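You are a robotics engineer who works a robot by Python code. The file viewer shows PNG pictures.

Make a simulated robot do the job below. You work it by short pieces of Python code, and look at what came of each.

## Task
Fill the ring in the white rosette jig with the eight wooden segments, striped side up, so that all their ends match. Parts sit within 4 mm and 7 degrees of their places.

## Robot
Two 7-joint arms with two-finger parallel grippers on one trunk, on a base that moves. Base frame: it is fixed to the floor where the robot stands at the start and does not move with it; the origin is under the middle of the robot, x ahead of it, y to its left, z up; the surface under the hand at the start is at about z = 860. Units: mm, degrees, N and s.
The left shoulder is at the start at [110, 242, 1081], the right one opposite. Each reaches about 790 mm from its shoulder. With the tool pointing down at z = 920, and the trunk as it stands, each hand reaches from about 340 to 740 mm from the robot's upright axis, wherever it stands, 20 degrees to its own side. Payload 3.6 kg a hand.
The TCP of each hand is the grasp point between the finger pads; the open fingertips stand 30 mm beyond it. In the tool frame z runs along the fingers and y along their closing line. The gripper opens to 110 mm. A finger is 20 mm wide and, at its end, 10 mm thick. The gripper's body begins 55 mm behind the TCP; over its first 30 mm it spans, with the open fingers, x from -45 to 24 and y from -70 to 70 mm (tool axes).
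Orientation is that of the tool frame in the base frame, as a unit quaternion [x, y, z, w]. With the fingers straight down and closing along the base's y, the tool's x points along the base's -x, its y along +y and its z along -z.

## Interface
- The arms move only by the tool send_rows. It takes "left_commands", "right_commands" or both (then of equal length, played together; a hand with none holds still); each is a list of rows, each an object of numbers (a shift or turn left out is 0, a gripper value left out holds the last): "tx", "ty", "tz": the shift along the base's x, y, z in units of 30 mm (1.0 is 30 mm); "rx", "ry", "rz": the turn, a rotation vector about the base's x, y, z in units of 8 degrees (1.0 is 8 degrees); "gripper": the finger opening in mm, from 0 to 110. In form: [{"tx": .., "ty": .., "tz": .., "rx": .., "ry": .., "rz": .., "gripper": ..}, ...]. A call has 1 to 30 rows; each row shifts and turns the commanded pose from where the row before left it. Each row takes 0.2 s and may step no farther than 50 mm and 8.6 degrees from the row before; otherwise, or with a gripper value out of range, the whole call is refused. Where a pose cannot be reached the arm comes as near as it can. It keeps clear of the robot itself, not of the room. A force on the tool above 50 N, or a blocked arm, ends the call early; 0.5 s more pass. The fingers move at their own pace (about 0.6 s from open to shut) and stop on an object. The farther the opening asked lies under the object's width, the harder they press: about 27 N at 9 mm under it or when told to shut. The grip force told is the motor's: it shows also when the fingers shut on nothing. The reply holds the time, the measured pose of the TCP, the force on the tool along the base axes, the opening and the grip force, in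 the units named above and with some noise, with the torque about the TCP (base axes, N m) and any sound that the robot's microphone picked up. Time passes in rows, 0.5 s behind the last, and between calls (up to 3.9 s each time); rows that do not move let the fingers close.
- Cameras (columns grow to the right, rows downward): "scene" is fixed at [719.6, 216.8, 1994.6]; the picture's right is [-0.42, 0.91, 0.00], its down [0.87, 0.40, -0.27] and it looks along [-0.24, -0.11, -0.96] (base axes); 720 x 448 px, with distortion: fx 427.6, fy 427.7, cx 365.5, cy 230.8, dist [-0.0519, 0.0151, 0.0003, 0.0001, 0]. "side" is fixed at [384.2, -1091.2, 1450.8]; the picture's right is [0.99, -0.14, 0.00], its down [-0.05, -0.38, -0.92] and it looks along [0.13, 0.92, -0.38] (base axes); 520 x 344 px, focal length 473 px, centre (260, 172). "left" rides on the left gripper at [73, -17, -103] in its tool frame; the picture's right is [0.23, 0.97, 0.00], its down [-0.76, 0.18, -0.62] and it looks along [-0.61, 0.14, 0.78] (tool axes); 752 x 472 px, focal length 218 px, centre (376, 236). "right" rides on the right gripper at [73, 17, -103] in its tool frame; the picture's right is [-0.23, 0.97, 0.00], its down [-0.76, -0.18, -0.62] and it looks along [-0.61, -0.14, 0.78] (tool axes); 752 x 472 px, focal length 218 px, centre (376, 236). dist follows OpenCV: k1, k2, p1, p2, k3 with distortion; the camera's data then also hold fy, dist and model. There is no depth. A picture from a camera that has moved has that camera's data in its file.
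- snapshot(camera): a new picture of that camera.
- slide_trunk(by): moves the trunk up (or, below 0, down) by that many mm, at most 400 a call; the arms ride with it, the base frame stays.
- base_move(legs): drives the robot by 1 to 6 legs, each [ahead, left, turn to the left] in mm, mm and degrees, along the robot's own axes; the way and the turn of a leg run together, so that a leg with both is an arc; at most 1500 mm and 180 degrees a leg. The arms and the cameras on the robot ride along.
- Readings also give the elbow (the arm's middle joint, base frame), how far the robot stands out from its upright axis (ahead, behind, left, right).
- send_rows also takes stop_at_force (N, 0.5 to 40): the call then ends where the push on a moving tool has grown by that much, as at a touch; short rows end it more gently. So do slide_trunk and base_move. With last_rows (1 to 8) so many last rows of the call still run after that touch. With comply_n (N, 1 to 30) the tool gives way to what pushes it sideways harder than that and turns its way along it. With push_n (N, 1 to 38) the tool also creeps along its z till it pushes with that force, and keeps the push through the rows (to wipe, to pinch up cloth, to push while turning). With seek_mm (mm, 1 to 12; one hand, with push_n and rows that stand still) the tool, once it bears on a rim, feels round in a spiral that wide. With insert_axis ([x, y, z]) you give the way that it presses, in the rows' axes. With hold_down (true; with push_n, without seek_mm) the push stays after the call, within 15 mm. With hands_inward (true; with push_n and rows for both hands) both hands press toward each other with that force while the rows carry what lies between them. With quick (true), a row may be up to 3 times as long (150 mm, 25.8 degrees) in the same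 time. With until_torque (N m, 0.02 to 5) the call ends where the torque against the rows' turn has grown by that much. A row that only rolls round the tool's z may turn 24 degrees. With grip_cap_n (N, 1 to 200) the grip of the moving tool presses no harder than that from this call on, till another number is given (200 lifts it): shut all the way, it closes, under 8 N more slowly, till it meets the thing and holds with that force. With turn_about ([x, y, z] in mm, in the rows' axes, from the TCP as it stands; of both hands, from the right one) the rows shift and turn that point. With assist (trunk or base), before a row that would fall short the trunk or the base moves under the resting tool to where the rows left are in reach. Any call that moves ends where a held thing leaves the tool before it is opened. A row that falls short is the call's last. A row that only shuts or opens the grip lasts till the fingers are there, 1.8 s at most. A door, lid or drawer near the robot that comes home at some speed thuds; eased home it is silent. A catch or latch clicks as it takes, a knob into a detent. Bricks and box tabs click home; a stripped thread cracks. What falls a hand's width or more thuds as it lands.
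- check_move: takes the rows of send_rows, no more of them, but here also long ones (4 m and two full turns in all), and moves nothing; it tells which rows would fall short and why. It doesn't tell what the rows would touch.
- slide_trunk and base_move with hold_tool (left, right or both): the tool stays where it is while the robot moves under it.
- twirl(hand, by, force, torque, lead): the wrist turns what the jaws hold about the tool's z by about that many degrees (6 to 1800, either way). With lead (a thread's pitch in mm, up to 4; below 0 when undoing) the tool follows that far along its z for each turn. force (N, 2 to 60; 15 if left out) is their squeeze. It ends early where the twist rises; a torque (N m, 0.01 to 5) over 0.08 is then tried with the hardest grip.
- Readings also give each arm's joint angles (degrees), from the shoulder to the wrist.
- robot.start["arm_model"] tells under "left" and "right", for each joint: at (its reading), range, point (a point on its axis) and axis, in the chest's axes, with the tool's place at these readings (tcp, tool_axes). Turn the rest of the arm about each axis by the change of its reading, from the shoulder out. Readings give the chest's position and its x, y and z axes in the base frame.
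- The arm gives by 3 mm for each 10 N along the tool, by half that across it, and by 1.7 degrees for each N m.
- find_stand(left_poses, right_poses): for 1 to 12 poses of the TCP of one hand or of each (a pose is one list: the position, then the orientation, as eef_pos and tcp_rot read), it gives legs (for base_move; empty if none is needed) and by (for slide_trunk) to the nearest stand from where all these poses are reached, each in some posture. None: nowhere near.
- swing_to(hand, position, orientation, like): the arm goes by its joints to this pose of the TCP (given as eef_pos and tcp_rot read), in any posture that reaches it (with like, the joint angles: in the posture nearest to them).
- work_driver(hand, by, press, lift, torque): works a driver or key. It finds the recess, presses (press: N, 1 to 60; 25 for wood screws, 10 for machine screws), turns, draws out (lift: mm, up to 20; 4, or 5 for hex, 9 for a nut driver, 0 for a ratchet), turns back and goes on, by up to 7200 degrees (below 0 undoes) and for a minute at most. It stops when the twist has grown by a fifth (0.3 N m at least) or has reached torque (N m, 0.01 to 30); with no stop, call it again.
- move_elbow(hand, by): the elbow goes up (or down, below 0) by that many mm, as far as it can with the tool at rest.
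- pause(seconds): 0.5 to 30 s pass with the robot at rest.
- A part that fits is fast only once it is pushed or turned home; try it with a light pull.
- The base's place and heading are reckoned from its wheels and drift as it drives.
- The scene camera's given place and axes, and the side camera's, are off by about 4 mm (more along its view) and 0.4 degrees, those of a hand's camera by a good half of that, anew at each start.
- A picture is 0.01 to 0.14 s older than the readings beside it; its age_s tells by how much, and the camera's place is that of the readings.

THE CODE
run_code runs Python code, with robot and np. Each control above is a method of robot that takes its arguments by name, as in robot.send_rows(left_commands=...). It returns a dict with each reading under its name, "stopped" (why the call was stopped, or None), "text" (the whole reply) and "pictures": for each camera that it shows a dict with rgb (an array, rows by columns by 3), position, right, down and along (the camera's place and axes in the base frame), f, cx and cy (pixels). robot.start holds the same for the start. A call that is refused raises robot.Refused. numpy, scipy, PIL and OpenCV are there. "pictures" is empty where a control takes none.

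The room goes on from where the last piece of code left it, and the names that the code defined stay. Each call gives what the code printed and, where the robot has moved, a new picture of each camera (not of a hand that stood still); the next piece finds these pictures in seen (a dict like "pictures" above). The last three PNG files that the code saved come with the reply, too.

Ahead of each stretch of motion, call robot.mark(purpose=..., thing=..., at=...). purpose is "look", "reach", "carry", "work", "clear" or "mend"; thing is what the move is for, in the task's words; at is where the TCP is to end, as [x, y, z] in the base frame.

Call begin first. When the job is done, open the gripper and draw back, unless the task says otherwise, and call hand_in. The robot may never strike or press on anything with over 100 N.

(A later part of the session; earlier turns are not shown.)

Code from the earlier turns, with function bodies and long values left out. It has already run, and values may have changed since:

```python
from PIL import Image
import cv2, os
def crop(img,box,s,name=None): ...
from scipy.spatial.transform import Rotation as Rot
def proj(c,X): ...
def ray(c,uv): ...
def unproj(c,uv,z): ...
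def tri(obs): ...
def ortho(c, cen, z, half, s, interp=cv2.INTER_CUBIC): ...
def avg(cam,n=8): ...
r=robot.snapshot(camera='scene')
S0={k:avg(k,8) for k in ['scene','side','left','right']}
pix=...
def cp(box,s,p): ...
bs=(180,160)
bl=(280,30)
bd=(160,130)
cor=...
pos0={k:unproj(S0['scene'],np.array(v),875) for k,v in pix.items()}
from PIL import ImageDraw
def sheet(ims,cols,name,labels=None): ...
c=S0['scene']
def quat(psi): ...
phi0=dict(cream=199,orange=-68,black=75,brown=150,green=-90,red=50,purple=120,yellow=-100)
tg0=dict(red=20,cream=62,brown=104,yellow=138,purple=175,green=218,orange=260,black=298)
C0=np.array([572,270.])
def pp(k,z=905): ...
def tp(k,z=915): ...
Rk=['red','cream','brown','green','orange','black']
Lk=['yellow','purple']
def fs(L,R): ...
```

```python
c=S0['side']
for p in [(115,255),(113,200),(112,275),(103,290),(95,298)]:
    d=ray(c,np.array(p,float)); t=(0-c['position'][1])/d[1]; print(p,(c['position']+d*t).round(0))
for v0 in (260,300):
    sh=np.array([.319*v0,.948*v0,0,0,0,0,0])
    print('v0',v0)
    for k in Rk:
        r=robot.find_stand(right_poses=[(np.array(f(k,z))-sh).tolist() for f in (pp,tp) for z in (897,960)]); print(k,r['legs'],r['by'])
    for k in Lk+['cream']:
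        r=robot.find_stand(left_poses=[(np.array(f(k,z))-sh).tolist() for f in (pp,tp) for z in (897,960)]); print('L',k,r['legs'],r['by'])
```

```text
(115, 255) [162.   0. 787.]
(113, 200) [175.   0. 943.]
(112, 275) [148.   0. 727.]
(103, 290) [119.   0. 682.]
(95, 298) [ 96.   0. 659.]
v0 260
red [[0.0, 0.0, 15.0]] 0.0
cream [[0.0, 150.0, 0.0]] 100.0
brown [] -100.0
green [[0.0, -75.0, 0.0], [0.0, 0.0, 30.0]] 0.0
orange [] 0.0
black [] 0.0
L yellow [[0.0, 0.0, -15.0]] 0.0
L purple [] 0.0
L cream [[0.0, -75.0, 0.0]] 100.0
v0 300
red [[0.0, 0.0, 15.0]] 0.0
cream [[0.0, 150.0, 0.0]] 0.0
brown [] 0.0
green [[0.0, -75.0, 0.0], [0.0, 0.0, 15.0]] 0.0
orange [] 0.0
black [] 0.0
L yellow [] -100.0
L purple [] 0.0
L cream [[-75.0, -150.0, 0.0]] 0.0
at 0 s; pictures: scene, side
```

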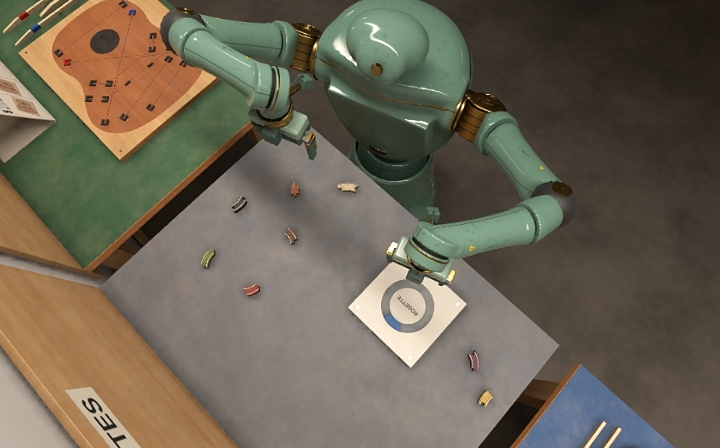

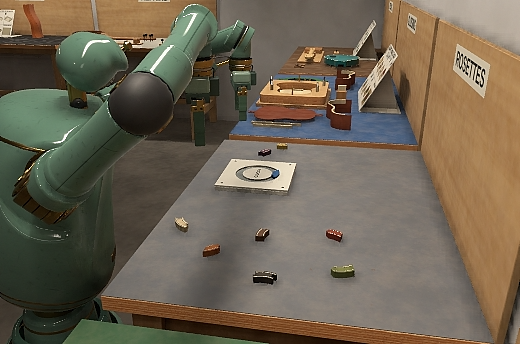

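```python
from scipy.optimize import least_squares
AM=robot.start['arm_model']
def fk(h,q,chest=None):
    m=AM[h]; R=np.eye(3); t=np.zeros(3); pts=[]
    for i in range(7):
        a=np.array(m['axis'][i]); a=a/np.linalg.norm(a); p=np.array(m['point'][i])
        pts.append(R@p+t)
        Ri=Rot.from_rotvec(a*np.radians(q[i]-m['at'][i])).as_matrix()
        t=t+R@(p-Ri@p); R=R@Ri
    p=R@np.array(m['tcp'])+t; Rt=R@np.array(m['tool_axes']).T
    if chest is not None:
        cp_,ca=chest; p=ca.T@p+cp_; Rt=ca.T@Rt; pts=[ca.T@x+cp_ for x in pts]
    return p,Rt,pts
st=robot.start
ch0=(np.array(st['chest position']),np.array(st['chest axes']))
for h in ('left','right'):
    p,Rt,pts=fk(h,st[h+'_joint angles'],ch0); print(p,Rt.round(3),np.round(pts))
def rows_long(p0,psi0,seq):
    rows=[]
    for p,psi in seq:
        d=(np.array(p)-p0)/30; rows.append(dict(tx=float(d[0]),ty=float(d[1]),tz=float(d[2]),rz=float((psi-psi0)/8))); p0=np.array(p);psi0=psi
    return rows
def sh_(u,v): return np.array([.948*u+.319*v,-.319*u+.948*v,0])
sh=sh_(35,280)
def PP(k,z): return np.array(pp(k,z)[:3])-sh
def TP(k,z): return np.array(tp(k,z)[:3])-sh
for k,a,b in [('red',-40,-70),('green',0,-52),('green',-180,-232),('cream',-71,-208)]:
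    r=robot.check_move(right_commands=rows_long(np.array(st['right_eef_pos']),0,[(PP(k,960),a),(PP(k,897),a),(PP(k,960),a),(TP(k,960),b),(TP(k,910),b)]))
    print(k,a,r['text'])
```

```text
[ 519.00626539  246.25895642 1106.86263415] [[-1.    -0.001  0.001]
 [-0.001  1.    -0.001]
 [-0.001 -0.001 -1.   ]] [[ 111.  173. 1081.]
 [ 111.  241. 1081.]
 [ 167.  306. 1119.]
 [ 317.  437. 1213.]
 [ 394.  389. 1248.]
 [ 519.  246. 1297.]
 [ 519.  246. 1242.]]
[ 393.24241515 -123.78791077 1166.07939558] [[-1.     0.001 -0.   ]
 [ 0.001  1.    -0.   ]
 [ 0.    -0.    -1.   ]] [[ 111. -174. 1081.]
 [ 111. -242. 1081.]
 [ 167. -293. 1136.]
 [ 309. -389. 1276.]
 [ 349. -310. 1315.]
 [ 393. -124. 1356.]
 [ 393. -124. 1301.]]
red -40 every row is in reach
green 0 right hand would fall short: row 1, 2, 3, 4 (row 1: joint 7 at its end (1 is at the shoulder); short by 274.0 mm and 0.0 degrees; another posture of the arm reaches the last pose; with assist the robot looks for a place from which the rows are in reach)
green -180 every row is in reach
cream -71 right hand would fall short: row 1, 2, 3, 4 (row 1: joint 4 at its end (1 is at the shoulder); short by 131.0 mm and 31.0 degrees; another posture of the arm reaches the last pose; with assist the robot looks for a place from which the rows are in reach)
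at 0 s; pictures: scene, side
```

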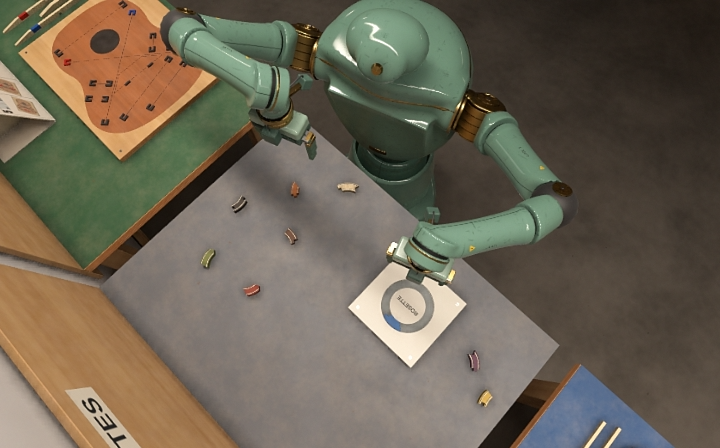

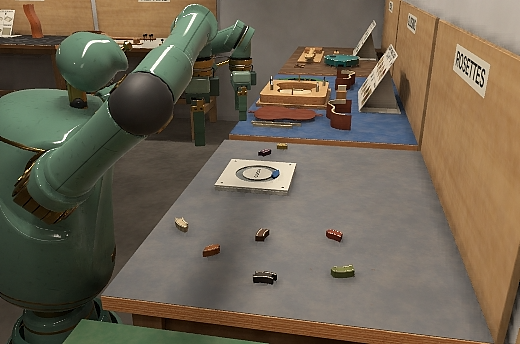

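```python
def test(h,k,a,b):
    r=robot.check_move(**{h+'_commands':rows_long(np.array(st[h+'_eef_pos']),0,[(PP(k,980),a),(PP(k,897),a),(PP(k,960),a),(TP(k,960),b),(TP(k,910),b)])})
    print('  ',h,k,a,b,r['text'][:135])
for u,v in [(20,280),(0,280),(-60,380),(-90,380)]:
    sh=sh_(u,v); print(u,v,sh)
    for k,a,b in [('red',-40,-70),('red',-220,-250),('green',-180,-232),('black',-15,-152),('black',-195,-332),('orange',-158,-190),('brown',-120,-166),('cream',-71,-208)]:
        if u<-10 and k in('red','green'): continue
        test('right',k,a,b)
    for k,a,b in [('yellow',-10,-132),('purple',-150,-95),('purple',30,85)]: test('left',k,a,b)
```

```text
20 280 [108.28 259.06   0.  ]
   right red -40 -70 every row is in reach
   right red -220 -250 every row is in reach
   right green -180 -232 every row is in reach
   right black -15 -152 right hand would fall short: row 1, 2, 3, 4 (row 1: joint 1, 7 at its end (1 is at the shoulder); short by 184.0 mm and 6.0 degrees; an
   right black -195 -332 every row is in reach
   right orange -158 -190 every row is in reach
   right brown -120 -166 every row is in reach
   right cream -71 -208 right hand would fall short: row 1, 2, 3, 4 (row 1: joint 4 at its end (1 is at the shoulder); short by 107.0 mm and 27.0 degrees; anot
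   left yellow -10 -132 every row is in reach
   left purple -150 -95 every row is in reach
   left purple 30 85 every row is in reach
0 280 [ 89.32 265.44   0.  ]
   right red -40 -70 every row is in reach
   right red -220 -250 every row is in reach
   right green -180 -232 every row is in reach
   right black -15 -152 right hand would fall short: row 1, 2, 3, 4 (row 1: joint 1, 7 at its end (1 is at the shoulder); short by 189.0 mm and 6.0 degrees; an
   right black -195 -332 every row is in reach
   right orange -158 -190 every row is in reach
   right brown -120 -166 every row is in reach
   right cream -71 -208 right hand would fall short: row 1, 2, 3, 4 (row 1: joint 4 at its end (1 is at the shoulder); short by 94.0 mm and 24.0 degrees; anoth
   left yellow -10 -132 every row is in reach
   left purple -150 -95 every row is in reach
   left purple 30 85 every row is in reach
-60 380 [ 64.34 379.38   0.  ]
   right black -15 -152 right hand would fall short: row 1, 2, 3, 4 (row 1: joint 1, 7 at its end (1 is at the shoulder); short by 336.0 mm and 9.0 degrees; an
   right black -195 -332 every row is in reach
   right orange -158 -190 every row is in reach
   right brown -120 -166 every row is in reach
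   right cream -71 -208 right hand would fall short: row 2, 3, 4 (row 2: joint 4 at its end (1 is at the shoulder); short by 83.0 mm and 0.0 degrees; another p
   left yellow -10 -132 every row is in reach
   left purple -150 -95 every row is in reach
   left purple 30 85 left hand would fall short: row 4, 5 (row 4: the arm would meet the other arm; short by 20.0 mm and 5.0 degrees; another posture of the
-90 380 [ 35.9  388.95   0.  ]
   right black -15 -152 right hand would fall short: row 1, 2, 3, 4 (row 1: joint 1, 7 at its end (1 is at the shoulder); short by 351.0 mm and 9.0 degrees; an
   right black -195 -332 every row is in reach
   right orange -158 -190 every row is in reach
   right brown -120 -166 every row is in reach
   right cream -71 -208 every row is in reach
   left yellow -10 -132 every row is in reach
   left purple -150 -95 every row is in reach
   left purple 30 85 left hand would fall short: row 4 (row 4: joint 5, 7 at its end (1 is at the shoulder); short by 5.0 mm and 1.0 degrees; another postur
at 0 s; pictures: scene, side
```

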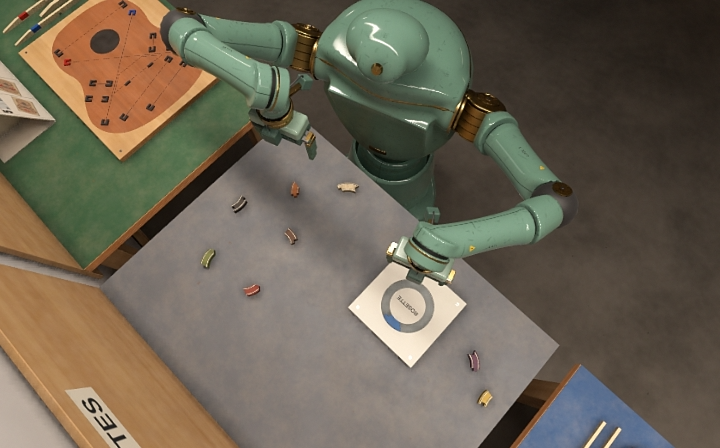

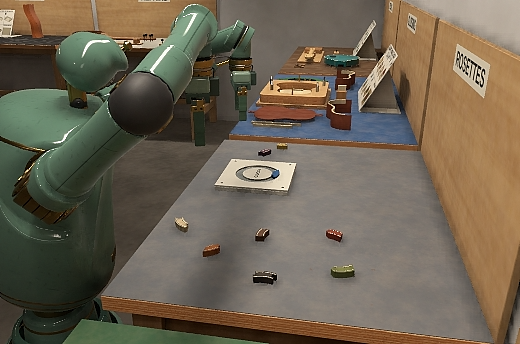

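```python
sh=sh_(0,0)
test('left','cream',-71,-208); test('left','cream',109,-28); test('left','brown',-120,-166);test('left','brown',60,14)
S0['right']=avg('right',16); S0['left']=avg('left',16)
Image.fromarray(ortho(S0['right'],pos0['cream']+[-4,-4,0],876,35,16,cv2.INTER_LANCZOS4)).save('a.png')
crop(S0['left']['rgb'],(70,35,150,110),14,'b.png')
```

```text
left cream -71 -208 every row is in reach
   left cream 109 -28 left hand would fall short: row 1, 2, 3, 4 (row 1: joint 1, 5, 7 at its end (1 is at the shoulder); short by 66.0 mm and 21.0 degrees; 
   left brown -120 -166 every row is in reach
   left brown 60 14 every row is in reach
at 0 s; pictures: scene, side, a.png, b.png
```

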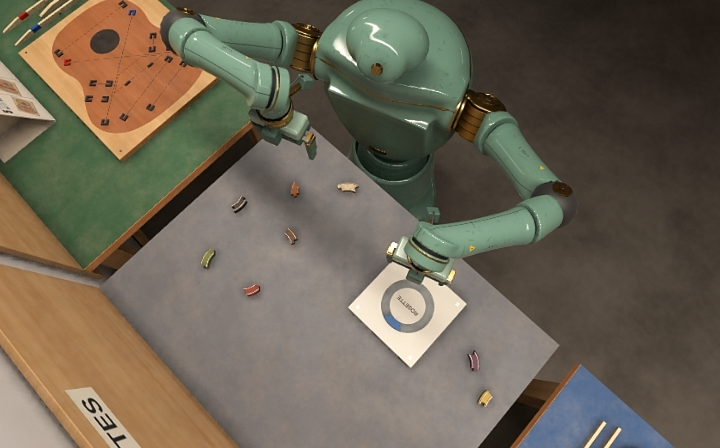

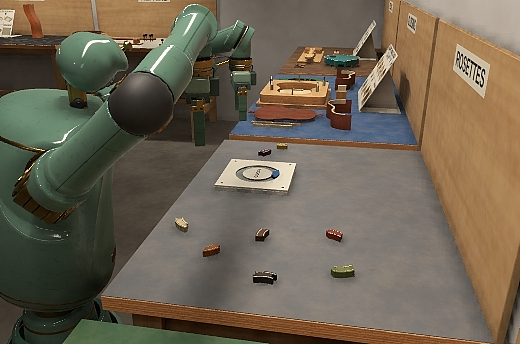

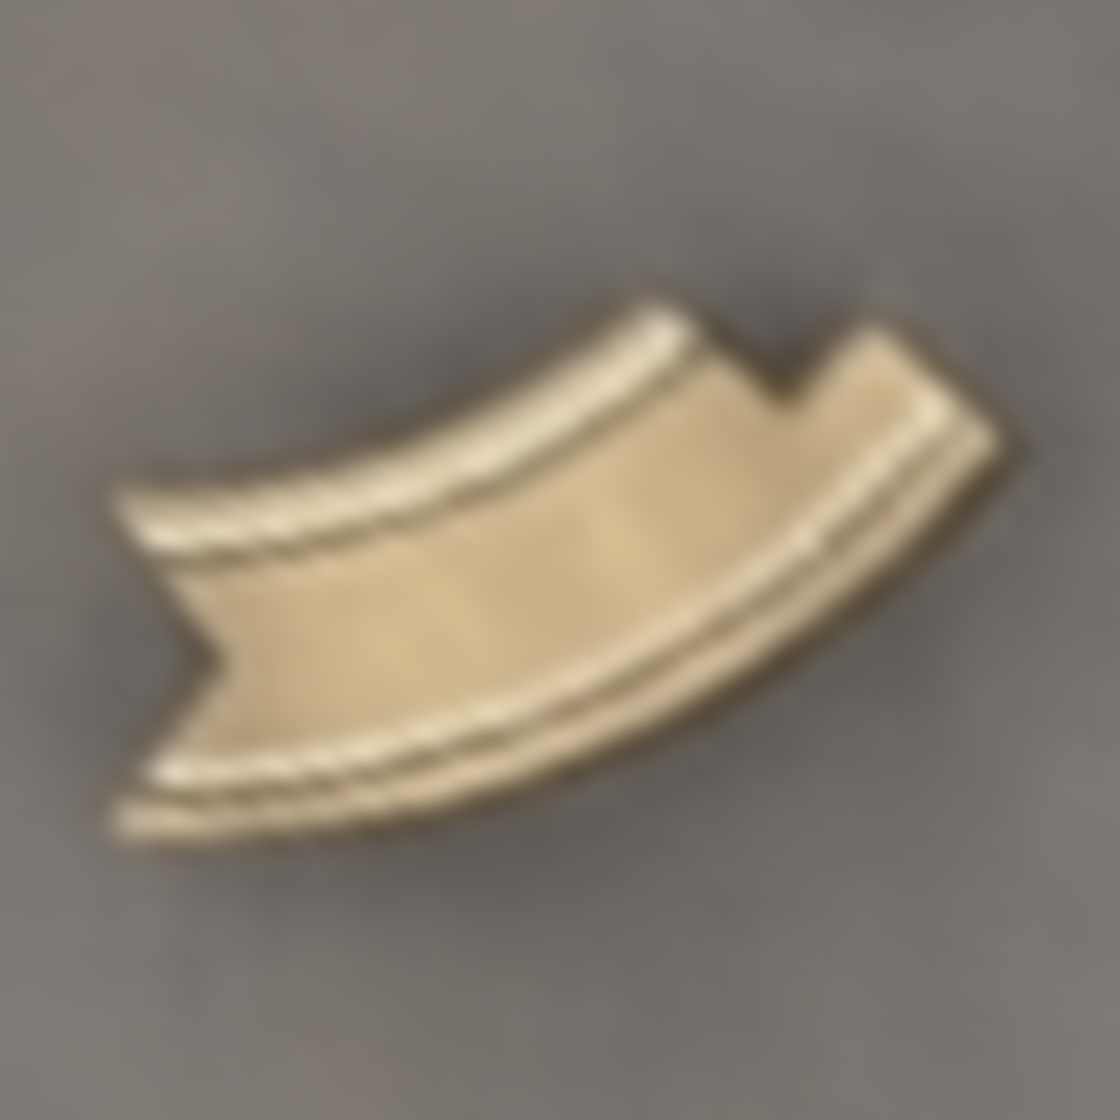

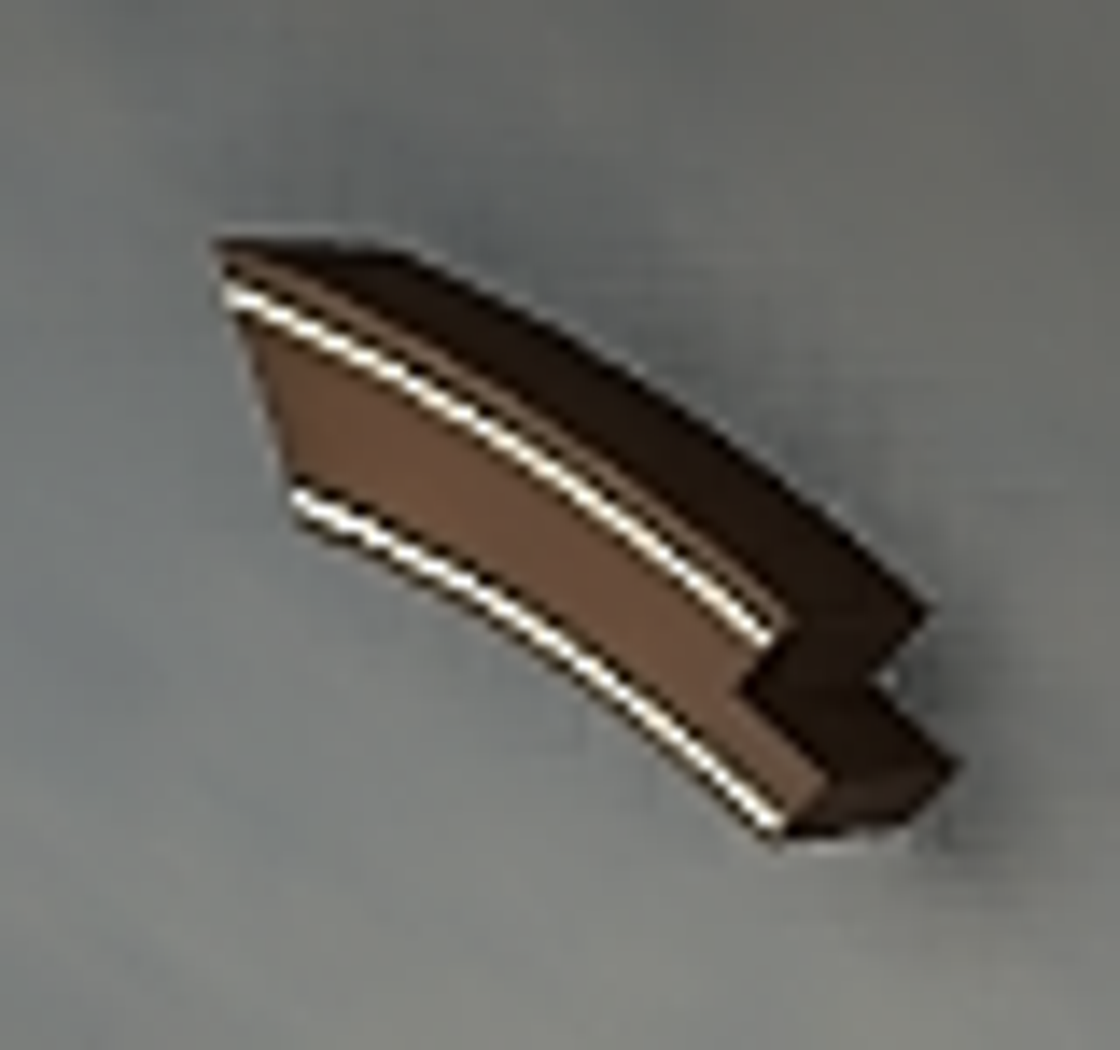

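```python
src=r'''
import numpy as np, cv2, time
from scipy.optimize import least_squares
def cover(uv,W,H):
    # exact-ish area coverage; pixel i spans [i,i+1)
    a=uv; b=np.roll(uv,-1,0); L=np.abs(b-a).max(1); n=np.minimum(np.maximum((L*3).astype(int)+1,1),6000)
    idx=np.repeat(np.arange(len(a)),n); k=np.arange(n.sum())-np.repeat(np.cumsum(n)-n,n)
    d=(b-a)[idx]/n[idx][:,None]; p0=a[idx]+d*k[:,None]; p1=p0+d
    ylo=np.minimum(p0[:,1],p1[:,1]); yhi=np.maximum(p0[:,1],p1[:,1]); sg=np.sign(d[:,1])
    iy=np.floor(ylo); w0=np.minimum(yhi,iy+1)-ylo; w1=(yhi-ylo)-w0
    x=np.clip((p0[:,0]+p1[:,0])/2,0,W); ix=np.floor(x).astype(int); fx=x-ix
    acc=np.zeros((H+2)*(W+2))
    I=[];V=[]
    for yy,w in ((iy,w0),(iy+1,w1)):
        yy=np.clip(yy,-1,H).astype(int)+1
        I+= [yy*(W+2)+ix, yy*(W+2)+ix+1]; V+=[sg*w*(1-fx), sg*w*fx]
    acc=np.bincount(np.concatenate(I),np.concatenate(V),(H+2)*(W+2))
    return np.clip(np.abs(np.cumsum(acc.reshape(H+2,W+2),1)[1:-1,:W]),0,1).astype(np.float32)
def paint(c,layers,box,ss,proj):
    x0,y0,x1,y1=box; W=(x1-x0)*ss; H=(y1-y0)*ss
    rem=np.ones((H,W),np.float32); G={}
    for P,g in layers[::-1]:
        uv=(proj(c,P)+c.get('po',0.5)-[x0,y0])*ss
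        if g not in G: G[g]=np.zeros((H,W),np.float32)
        a0=int(max(0,np.floor(uv[:,0].min()))); a1=int(min(W,np.ceil(uv[:,0].max())+1)); b0=int(max(0,np.floor(uv[:,1].min()))); b1=int(min(H,np.ceil(uv[:,1].max())+1))
        if a1<=a0 or b1<=b0: continue
        cv=np.minimum(cover(uv-[a0,b0],a1-a0,b1-b0),rem[b0:b1,a0:a1])
        G[g][b0:b1,a0:a1]+=cv; rem[b0:b1,a0:a1]-=cv
    G['bg']=rem
    return G
def down(a,ss,sig,sharp):
    a=cv2.GaussianBlur(a,(0,0),max(sig,.05)*ss,borderType=cv2.BORDER_REPLICATE)
    if ss>1: a=cv2.resize(a,(a.shape[1]//ss,a.shape[0]//ss),interpolation=cv2.INTER_AREA)
    if sharp: a=a+sharp*(a-cv2.GaussianBlur(a,(0,0),1.0,borderType=cv2.BORDER_REPLICATE))
    return a
'''
exec(src)
GEO=dict(Rm=58.,w=10.3,h=16.,a_step=4.,a_v=3.5,a_sl=5.,a_tab=3.,wt=4.,s1=-7.,s2=6.3,sw=1.,g=1.)
JT={'red':('sl+','v+'),'cream':('v+','st+'),'brown':('st+','0'),'yellow':('0','tab-'),'purple':('tab-','v-'),'green':('v-','sl-'),'orange':('sl-','tab+'),'black':('tab+','st-'),'blue':('st-','sl+')}
def endprof(j,side,G):
    # points (dr, s) from inner to outer; side=+1 for the anticlockwise end
    w=G['w']; g=G['g']/2
    if j=='0': return np.array([[-w,0],[w,0.]])
    sg=1 if j[-1]=='+' else -1; t=j[:-1]
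    if t=='sl': a=G['a_sl']*sg; return np.array([[-w,-a*w/10],[0,0],[w,a*w/10]])
    if t=='v': a=G['a_v']*sg; return np.array([[-w,a-2*a*w/10],[0,a],[w,a-2*a*w/10]])
    if t=='st': a=G['a_step']*sg; o=g*sg*side; return np.array([[-w,-a],[o-1e-3,-a],[o+1e-3,a],[w,a]])
    if t=='tab': a=G['a_tab']*sg; b=G['wt']-g*sg*side; return np.array([[-w,-a],[-b-1e-3,-a],[-b,a],[b,a],[b+1e-3,-a],[w,-a]])
def pol(dr,s,G):
    r=G['Rm']+np.asarray(dr); th=np.asarray(s)/G['Rm']
    return np.stack([r*np.cos(th)-G['Rm'],r*np.sin(th)],-1)
def outline(k,L,G):
    e0=endprof(JT[k][0],-1,G)+[0,-L/2]; e1=endprof(JT[k][1],1,G)+[0,L/2]; w=G['w']; n=13
    faces=[pol(e0[i:i+2,0],e0[i:i+2,1],G) for i in range(len(e0)-1)]
    o=pol(np.full(n,w),np.linspace(e0[-1,1],e1[-1,1],n),G); faces+=[o[:7],o[6:]]
    r1=e1[::-1]; faces+=[pol(r1[i:i+2,0],r1[i:i+2,1],G) for i in range(len(r1)-1)]
    o=pol(np.full(n,-w),np.linspace(e1[0,1],e0[0,1],n),G); faces+=[o[:7],o[6:]]
    def band(a,b):
        f=lambda r:pol(np.full(n,r),np.linspace(np.interp(r,e0[:,0],e0[:,1]),np.interp(r,e1[:,0],e1[:,1]),n),G)
        return np.vstack([f(a),f(b)[::-1]])
    return faces,band
def place2(P,x,y,phi):
    c_,s_=np.cos(np.radians(phi)),np.sin(np.radians(phi)); return P@np.array([[c_,s_],[-s_,c_]])+[x,y]
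def Z(P,z): return np.c_[P,np.full(len(P),z)]
def piece_layers(c,k,x,y,z,phi,L,G,h=None,part='all'):
    h=G['h'] if h is None else h
    faces,band=outline(k,L,G); F=[place2(f,x,y,phi) for f in faces]; cp=c['position'][:2]; lay=[]
    order=np.argsort([-np.linalg.norm(f.mean(0)-cp) for f in F])
    for i in order:
        f=F[i]; d=np.diff(f,axis=0); nrm=np.c_[d[:,1],-d[:,0]]; vis=((cp-f[:-1])*nrm).sum(1)>0
        if vis.any():
            j=np.where(vis)[0]; ff=f[j[0]:j[-1]+2]; lay.append((np.vstack([Z(ff,z),Z(ff[::-1],z-h)]),f'{k}_s{i}'))
    top=np.vstack([f[:-1] for f in F]); tl=[(Z(top,z),k+'_top')]
    if k!='blue':
        for s in (G['s1'],G['s2']):
            tl.append((Z(place2(band(s+G['sw'],s+G['sw']+.8),x,y,phi),z),k+'_dk'))
            tl.append((Z(place2(band(s-G['sw'],s+G['sw']),x,y,phi),z),k+'_wh'))
    return lay+tl,top
def getbox(c,pts,m):
    uv=proj(c,pts); H,W=c['rgb'].shape[:2]
    return (int(max(0,uv[:,0].min()-m)),int(max(0,uv[:,1].min()-m)),int(min(W,uv[:,0].max()+m+1)),int(min(H,uv[:,1].max()+m+1)))
def solvecol(B,names,Y,wt):
    A=np.stack([b.ravel() for b in B],1).astype(float); w=wt.ravel()[:,None]; Y=Y.reshape(-1,3)
    Aw=A*w; M=Aw.T@Aw+1e-4*np.eye(A.shape[1])
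    # side faces of one piece are alike
    for k in set(n.split('_s')[0] for n in names if '_s' in n):
        ii=[i for i,n in enumerate(names) if n.startswith(k+'_s')]
        M[np.ix_(ii,ii)]+=1.0*(np.eye(len(ii))-1/len(ii))
    co=np.linalg.solve(M,Aw.T@(Y*w)); return A@co,co
def piece_res(c,k,pose,L,G,box,psf,wt=None,ss=3,show=False,gam=1.):
    x,y,z,phi=pose
    lay,top=piece_layers(c,k,x,y,z,phi,L,G)
    Gs=paint(c,lay,box,ss,proj); bg=Gs['bg']; H,W=bg.shape
    ft=paint(c,[(Z(top,z-G['h']),'f')],box,ss,proj)['f']; sc=np.sqrt(max(ft.sum(),1)/(L*20))
    U,V=np.meshgrid(np.linspace(-1,1,W,dtype=np.float32),np.linspace(-1,1,H,dtype=np.float32))
    Gs['u']=bg*U;Gs['v']=bg*V;Gs['a1']=bg*cv2.GaussianBlur(ft,(0,0),5*sc)
    names=list(Gs); B=[down(Gs[n],ss,*psf) for n in names]
    Y=c['rgb'][box[1]:box[3],box[0]:box[2]].astype(float)
    if wt is None: wt=np.ones(Y.shape[:2])
    Yl=255*(Y/255)**gam
    M,co=solvecol(B,names,Yl,wt); M=255*(np.maximum(M.reshape(Y.shape),1e-3)/255)**(1/gam)
    if show: return np.hstack([Y,M,128+2*(Y-M)*wt[...,None]]).clip(0,255).astype(np.uint8)
    return ((Y-M)*wt[...,None]).ravel()
def gn(f,x0,steps,iters=8,verbose=False):
    x=np.array(x0,float); steps=np.array(steps,float); r=f(x); lam=1e-3
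    for it in range(iters):
        J=np.stack([(f(x+np.eye(len(x))[i]*steps[i])-r) for i in range(len(x))],1)
        Hh=J.T@J; ok=False
        for _ in range(6):
            d=-np.linalg.solve(Hh+lam*np.diag(np.diag(Hh))+1e-9*np.eye(len(x)),J.T@r); r2=f(x+d*steps)
            if r2@r2<r@r: ok=True; break
            lam*=8
        if not ok: break
        imp=1-(r2@r2)/(r@r); x=x+d*steps; r=r2; lam=max(lam/8,1e-4)
        if imp<3e-4: break
    s=np.sqrt(r@r/len(r)); sd=np.sqrt(np.diag(np.linalg.inv(Hh+1e-9*np.eye(len(x)))))*s*steps*2.5
    return x,s,sd
L0=dict(cream=46,orange=34,black=43,brown=36,green=47,red=38,purple=42,yellow=34,blue=41)
init={('right','cream'):(-6,-4),('right','orange'):(-3,-3),('right','black'):(-6,0),('right','brown'):(-8,-1),('left','brown'):(-5,6),('left','green'):(-4,3),('left','red'):(-3,6)}
ims=[];t0=time.time();FIT={}
for (cam,k),o in init.items():
    c=S0[cam]; p=pos0[k][:2]+o
    _,top=piece_layers(c,k,p[0],p[1],876,phi0[k],L0[k],GEO); box=getbox(c,np.vstack([Z(top,876),Z(top,860)]),5)
    keys=['w','h','s1','s2','Rm']+sorted({{'sl':'a_sl','v':'a_v','st':'a_step','tab':'a_tab'}[j[:-1]] for j in JT[k] if j!='0'})
    def f(x,show=False):
        G=dict(GEO); G.update(zip(keys,x[6:]))
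        return piece_res(c,k,(x[0],x[1],876,x[2]),x[3],G,box,(x[4],x[5]),show=show)
    x0=np.array([p[0],p[1],phi0[k],L0[k],.5,.3]+[GEO[q] for q in keys])
    x1,_,_=gn(lambda y:f(np.r_[y,x0[4:]]),x0[:4],[.1,.1,.2,.1]); x0[:4]=x1
    x,s,sd=gn(f,x0,[.05,.05,.1,.1,.02,.02]+[.05]*len(keys),12)
    FIT[cam,k]=x
    print(cam,k,x[:6].round(2),dict(zip(keys,x[6:].round(2).tolist())),round(s,2),sd[3].round(2))
    ims.append(cv2.resize(f(x,True),(750,250),interpolation=cv2.INTER_NEAREST))
sheet(ims,2,'a.png'); print(time.time()-t0)
```

```text
right cream [ 3.3616e+02 -1.5730e+01  2.0434e+02  4.5670e+01  3.8000e-01 -3.0000e-02] {'w': 10.83, 'h': 9.57, 's1': -8.05, 's2': 6.73, 'Rm': 57.78, 'a_step': 4.22, 'a_v': 3.49} 5.48 0.09
right orange [ 406.09 -146.52  -68.33   32.4     0.45   -0.42] {'w': 10.92, 'h': 7.29, 's1': -7.76, 's2': 7.24, 'Rm': 49.05, 'a_sl': 4.91, 'a_tab': 3.33} 4.82 0.18
right black [ 5.0792e+02 -2.6562e+02  7.4270e+01  3.9810e+01  5.3000e-01  2.9000e-01] {'w': 10.23, 'h': 11.23, 's1': -8.66, 's2': 6.25, 'Rm': 58.75, 'a_step': 3.79, 'a_tab': 2.59} 6.4 0.29
right brown [ 5.2754e+02 -9.4160e+01  1.5202e+02  3.7820e+01  4.4000e-01 -1.1000e-01] {'w': 10.61, 'h': 11.09, 's1': -8.52, 's2': 6.37, 'Rm': 54.69, 'a_step': 3.93} 6.1 0.24
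left brown [ 5.3123e+02 -8.6290e+01  1.5082e+02  3.7630e+01 -1.3000e-01  1.3300e+00] {'w': 10.4, 'h': 14.26, 's1': -8.25, 's2': 6.54, 'Rm': 57.81, 'a_step': 3.99} 9.37 0.04
left green [ 6.7947e+02 -2.6378e+02 -9.1350e+01  4.7000e+01  1.0000e-02  6.4000e-01] {'w': 11.21, 'h': 14.37, 's1': -8.16, 's2': 6.51, 'Rm': 57.42, 'a_sl': 5.7, 'a_v': 3.6} 8.67 0.08
left red [ 7.0651e+02 -1.1224e+02  4.9240e+01  3.6300e+01  3.0000e-02  8.1000e-01] {'w': 10.51, 'h': 14.55, 's1': -8.05, 's2': 6.68, 'Rm': 59.78, 'a_sl': 5.67, 'a_v': 3.71} 11.28 0.18
3.2454729080200195
at 0 s; pictures: a.png
```

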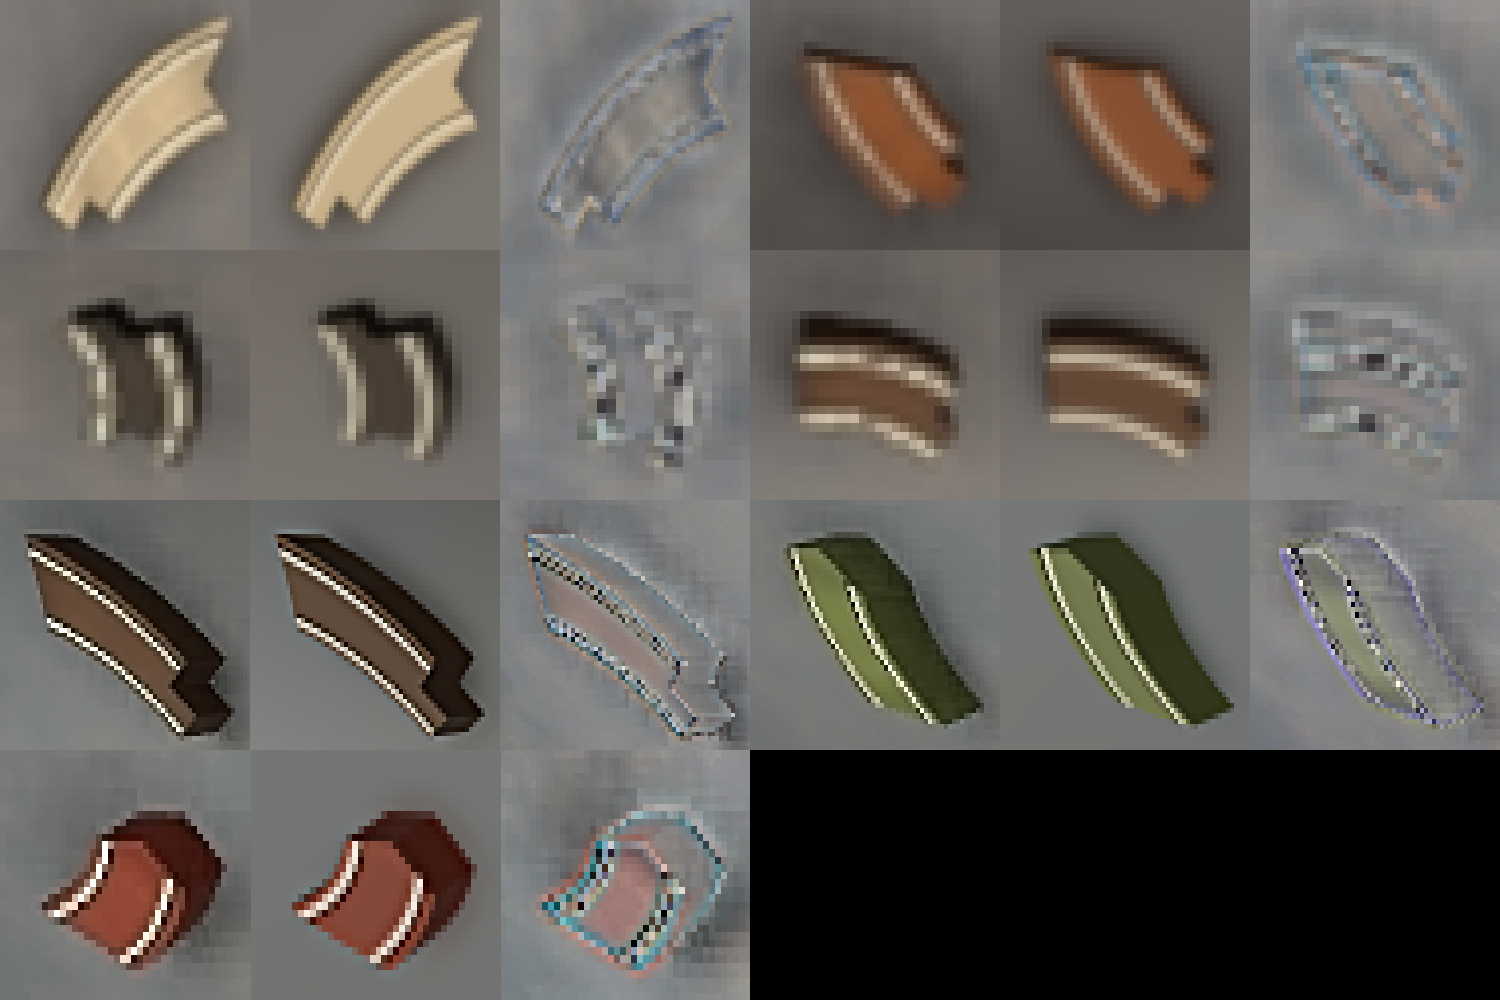

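```python
np.set_printoptions(suppress=True,linewidth=160)
YC=np.array([[.299,.587,.114],[-.169,-.331,.5],[.5,-.419,-.081]]); YCi=np.linalg.inv(YC)
def solve1(A,names,Y,w):
    Aw=A*w[:,None]; M=Aw.T@Aw+1e-4*np.eye(A.shape[1])
    for k in set(n.split('_s')[0] for n in names if '_s' in n):
        ii=[i for i,n in enumerate(names) if n.startswith(k+'_s')]
        M[np.ix_(ii,ii)]+=1.0*(np.eye(len(ii))-1/len(ii))
    return A@np.linalg.solve(M,Aw.T@(Y*w[:,None]))
def finish(c,Gs,box,psf,wt,ss,show):
    names=list(Gs); I=c['rgb'][box[1]:box[3],box[0]:box[2]].astype(float); Y=(I@YC.T).reshape(-1,3)
    if wt is None: wt=np.ones(I.shape[:2])
    B0=[down(Gs[n],ss,abs(psf[0]),0) for n in names]
    Bb=[cv2.GaussianBlur(b,(0,0),1.0,borderType=cv2.BORDER_REPLICATE) for b in B0]
    A0=np.stack([b.ravel() for b in B0],1).astype(float); Ab=np.stack([b.ravel() for b in Bb],1).astype(float)
    w=wt.ravel()
    M=np.c_[solve1(A0+psf[1]*(A0-Ab),names,Y[:,:1],w),solve1(Ab,names,Y[:,1:],w)]
    M[:,0]=M[:,0].clip(0,255)
    if show:
        Mi=(M@YCi.T).reshape(I.shape); return np.hstack([I,Mi*(.4+.6*wt[...,None]),128+2*(I-Mi)*wt[...,None]]).clip(0,255).astype(np.uint8)
    return ((Y-M)*w[:,None])[w>0].ravel()
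def piece_res(c,k,pose,L,G,box,psf,wt=None,ss=3,show=False):
    x,y,z,phi=pose
    lay,top=piece_layers(c,k,x,y,z,phi,L,G)
    Gs=paint(c,lay,box,ss,proj); bg=Gs['bg']; H,W=bg.shape
    ft=paint(c,[(Z(top,z-G['h']),'f')],box,ss,proj)['f']; sc=np.sqrt(max(ft.sum(),1)/(L*20))
    U,V=np.meshgrid(np.linspace(-1,1,W,dtype=np.float32),np.linspace(-1,1,H,dtype=np.float32))
    Gs['u']=bg*U;Gs['v']=bg*V;Gs['a1']=bg*cv2.GaussianBlur(ft,(0,0),5*sc)
    return finish(c,Gs,box,psf,wt,ss,show)
def circ(x,y,r,z,n=90):
    a=np.linspace(0,2*np.pi,n,endpoint=False); return np.c_[x+r*np.cos(a),y+r*np.sin(a),np.full(n,z)]
def jig_groups(c,p,box,ss,extra=[]):
    x,y,z=p['jx'],p['jy'],p['jz']; one=lambda P:paint(c,[(P,'f')],box,ss,proj)['f']
    Ro=p['Rm']+p['gw']; Ri=p['Rm']-p['gw']; d=p['gd']; s=p['half']
    sq=place2(np.array([[s,s],[-s,s],[-s,-s],[s,-s]]),x,y,p['ja'])
    pl=one(Z(sq,z)); o=one(circ(x,y,Ro,z)); i=one(circ(x,y,Ri,z)); ob=one(circ(x,y,Ro,z-d)); ib=one(circ(x,y,Ri,z-d))
    fl=np.clip(np.minimum(o,ob)-np.maximum(i,ib),0,1)
    G={'plate':pl-o,'disc':i,'floor':fl,'wo':o-np.minimum(o,ob),'wi':np.maximum(i,ib)-i}
    sides=[(np.vstack([Z(sq[[a,(a+1)%4]],z),Z(sq[[(a+1)%4,a]],p['zt'])]),f'p_s{a}') for a in range(4)]
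    g2=paint(c,sides+[(Z(sq,z),'f')],box,ss,proj); g2.pop('f'); G.update(g2)
    a=np.radians(p['blue_a']); Gb=dict(p); Gb['w']=p['wb']
    lay,_=piece_layers(c,'blue',x+p['Rm']*np.cos(a),y+p['Rm']*np.sin(a),z+p['hb'],p['blue_a'],p['L_blue'],Gb,h=p['hb'])
    lo,_=piece_layers(c,'blue',x+p['Rm']*np.cos(a),y+p['Rm']*np.sin(a),z,p['blue_a'],p['L_blue'],Gb,h=d)
    return G,np.clip(o-i,0,1),lo,lay
def over(G,G2,clip=None):
    G2=dict(G2); G2.pop('bg')
    if clip is not None: G2={k:v*clip for k,v in G2.items()}
    rem=np.clip(1-sum(G2.values()),0,1)
    G={k:v*rem for k,v in G.items()}
    for k,v in G2.items(): G[k]=G.get(k,0)+v
    return G
def jig_res(c,p,box,psf,wt=None,ss=2,show=False):
    G,gr,lo,up=jig_groups(c,p,box,ss)
    G=over(G,paint(c,lo,box,ss,proj),gr); G=over(G,paint(c,up,box,ss,proj))
    H,W=gr.shape; U,V=np.meshgrid(np.linspace(-1,1,W,dtype=np.float32),np.linspace(-1,1,H,dtype=np.float32))
    for k in ('plate','disc','floor','bg'):
        G[k+'u']=G[k]*U; G[k+'v']=G[k]*V
    G['puu']=G['plate']*U*U;G['puv']=G['plate']*U*V;G['pvv']=G['plate']*V*V
    return finish(c,G,box,psf,wt,ss,show)
def corr(c,cam,p):
    t=np.array([p[f'{cam}_t{i}'] for i in range(3)]); r=np.array([p[f'{cam}_r{i}'] for i in range(3)])
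    A=np.array([c['right'],c['down'],c['along']]).T; u,_,vt=np.linalg.svd(A); A=u@vt
    B=A@Rot.from_rotvec(np.radians(r)).as_matrix(); d=dict(c)
    d['position']=c['position']+A@t; d['right'],d['down'],d['along']=B.T; return d
class Tr(dict):
    def __init__(s,d): super().__init__(d); s.used=set()
    def __getitem__(s,k): s.used.add(k); return dict.__getitem__(s,k)
def bundle(terms,p,free,pri,iters=6,verbose=True):
    # terms: list of (func, deps); free: {name:step}; pri: {name:(mean,sd)}
    names=list(free); n=len(names); st_=np.array([free[k] for k in names]); lam=1e-4
    R=[f(p) for f,_ in terms]; sc=[1/(max(np.sqrt(np.mean(r*r)),2)*4) for r in R]
    def cost(q,R): return sum(s*s*(r@r) for s,r in zip(sc,R))+sum(((q[k]-m)/sd)**2 for k,(m,sd) in pri.items() if k in free)
    for it in range(iters):
        sc=[1/(max(np.sqrt(np.mean(r*r)),2)*4) for r in R]; c0=cost(p,R)
        Hh=np.zeros((n,n)); g=np.zeros(n)
        for (f,dep),r,s in zip(terms,R,sc):
            ii=[i for i,k in enumerate(names) if k in dep]
            if not ii: continue
            J=np.stack([f({**p,names[i]:p[names[i]]+st_[i]})-r for i in ii],1)*s
            Hh[np.ix_(ii,ii)]+=J.T@J; g[ii]+=J.T@r*s
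        for i,k in enumerate(names):
            if k in pri: m,sd=pri[k]; Hh[i,i]+=(st_[i]/sd)**2; g[i]+=st_[i]*(p[k]-m)/sd**2
            Hh[i,i]+=1e-6
        ok=False
        for a in (1,.4,.1):
            d=-np.linalg.solve(Hh+1e-7*np.diag(np.diag(Hh)),g)*st_*a; q={**p,**{k:p[k]+v for k,v in zip(names,d)}}
            R2=[f(q) for f,_ in terms]; c1=cost(q,R2)
            if c1<c0: ok=True; break
        if not ok: break
        p,R=q,R2
        if c0-c1<1: break
    sd=dict(zip(names,np.sqrt(np.diag(np.linalg.inv(Hh)))*st_))
    if verbose: print('it',it,'rms',[round(float(np.sqrt(np.mean(r*r))),1) for r in R])
    return p,sd
def pr(p,sd,keys=None): print('; '.join(f'{k}={p[k]:.2f}±{sd[k]:.2f}' for k in (keys or sd)))
PSF={'left':(.15,1.0),'right':(.42,0.),'scene':(.3,.4),'side':(.2,.8)}
p=dict(GEO); p.update(w=10.5,h=14.3,s1=-8.15,s2=6.55,a_sl=5.5,jx=572.,jy=271.5,jz=878.,ja=-18.5,half=110.,gw=11.3,gd=5.,zt=861.,blue_a=-17.5,wb=10.5,hb=3.)
for cam in PSF:
    for i in range(3): p[f'{cam}_t{i}']=0.;p[f'{cam}_r{i}']=0.
    p[cam+'_sig'],p[cam+'_shp']=PSF[cam]
for k in L0: p['L_'+k]=float(L0[k])
p.update(L_cream=45.7,L_orange=32.5,L_black=40,L_brown=37.6,L_green=47,L_red=36.3)
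def polymask(box,polys):
    m=np.ones((box[3]-box[1],box[2]-box[0]),np.uint8)
    for q in polys: cv2.fillPoly(m,[np.round(np.array(q)-box[:2]).astype(np.int32)],0)
    return m.astype(float)
# start values per camera for the jig
JV={'left':[[(240,160),(300,160),(302,200),(280,250),(240,250)],[(440,200),(500,200),(520,260),(440,260)]],'right':[[(490,180),(515,195),(545,230),(500,240)]],'scene':[[(380,240),(460,240),(462,283),(442,290),(420,288),(403,283),(398,272),(383,262)]],'side':[]}
JB={};ims=[]
for cam in JV:
    c=S0[cam]; sq=place2(np.array([[1,1],[-1,1],[-1,-1],[1,-1]])*118.,572,270,-18.5); box=getbox(c,Z(sq,878),3)
    scr=place2(np.array([[1,1],[-1,1],[-1,-1],[1,-1]])*93.,572,270,-18.5)
    txt=place2(np.array([[12,40],[-12,40],[-12,-40],[12,-40.]]),571,270,-18.5)
    wt=polymask(box,JV[cam]+[proj(c,circ(*s,11,878)) for s in scr]+[proj(c,Z(txt,878))])*cv2.dilate(1-polymask(box,[proj(c,Z(sq,878))]),np.ones((5,5)))
    JB[cam]=(box,wt)
    fr=dict(jx=.1,jy=.1,ja=.05,half=.1)
    f=lambda q:jig_res(c,q,box,PSF[cam],wt)
    q,sd=bundle([(f,fr)],p,fr,{},10)
    if cam=='left':
        fr.update(Rm=.05,gw=.05,gd=.1,blue_a=.1,L_blue=.1,wb=.05,hb=.1,a_sl=.05,a_step=.05); q,sd=bundle([(f,fr)],q,fr,{},10); qL=q
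    pr(q,sd); ims.append(cv2.resize(jig_res(c,q,box,PSF[cam],wt,show=True),(1200,400),interpolation=cv2.INTER_NEAREST))
sheet(ims,1,'a.png')
```

```text
it 9 rms [6.1]
it 9 rms [4.9]
jx=573.08±0.01; jy=272.37±0.01; ja=-18.58±0.01; half=109.48±0.01; Rm=57.77±0.01; gw=11.10±0.01; gd=4.92±0.14; blue_a=-18.65±0.05; L_blue=43.38±0.12; wb=10.50±0.06; hb=4.23±0.12; a_sl=5.07±0.11; a_step=3.92±0.06
it 9 rms [5.6]
jx=570.22±0.02; jy=267.95±0.02; ja=-18.34±0.01; half=110.67±0.02
it 9 rms [4.7]
jx=573.08±0.03; jy=268.20±0.02; ja=-18.55±0.01; half=110.33±0.02
it 6 rms [8.0]
jx=571.67±0.08; jy=278.12±0.11; ja=-18.57±0.07; half=110.99±0.09
at 0 s; pictures: a.png
```

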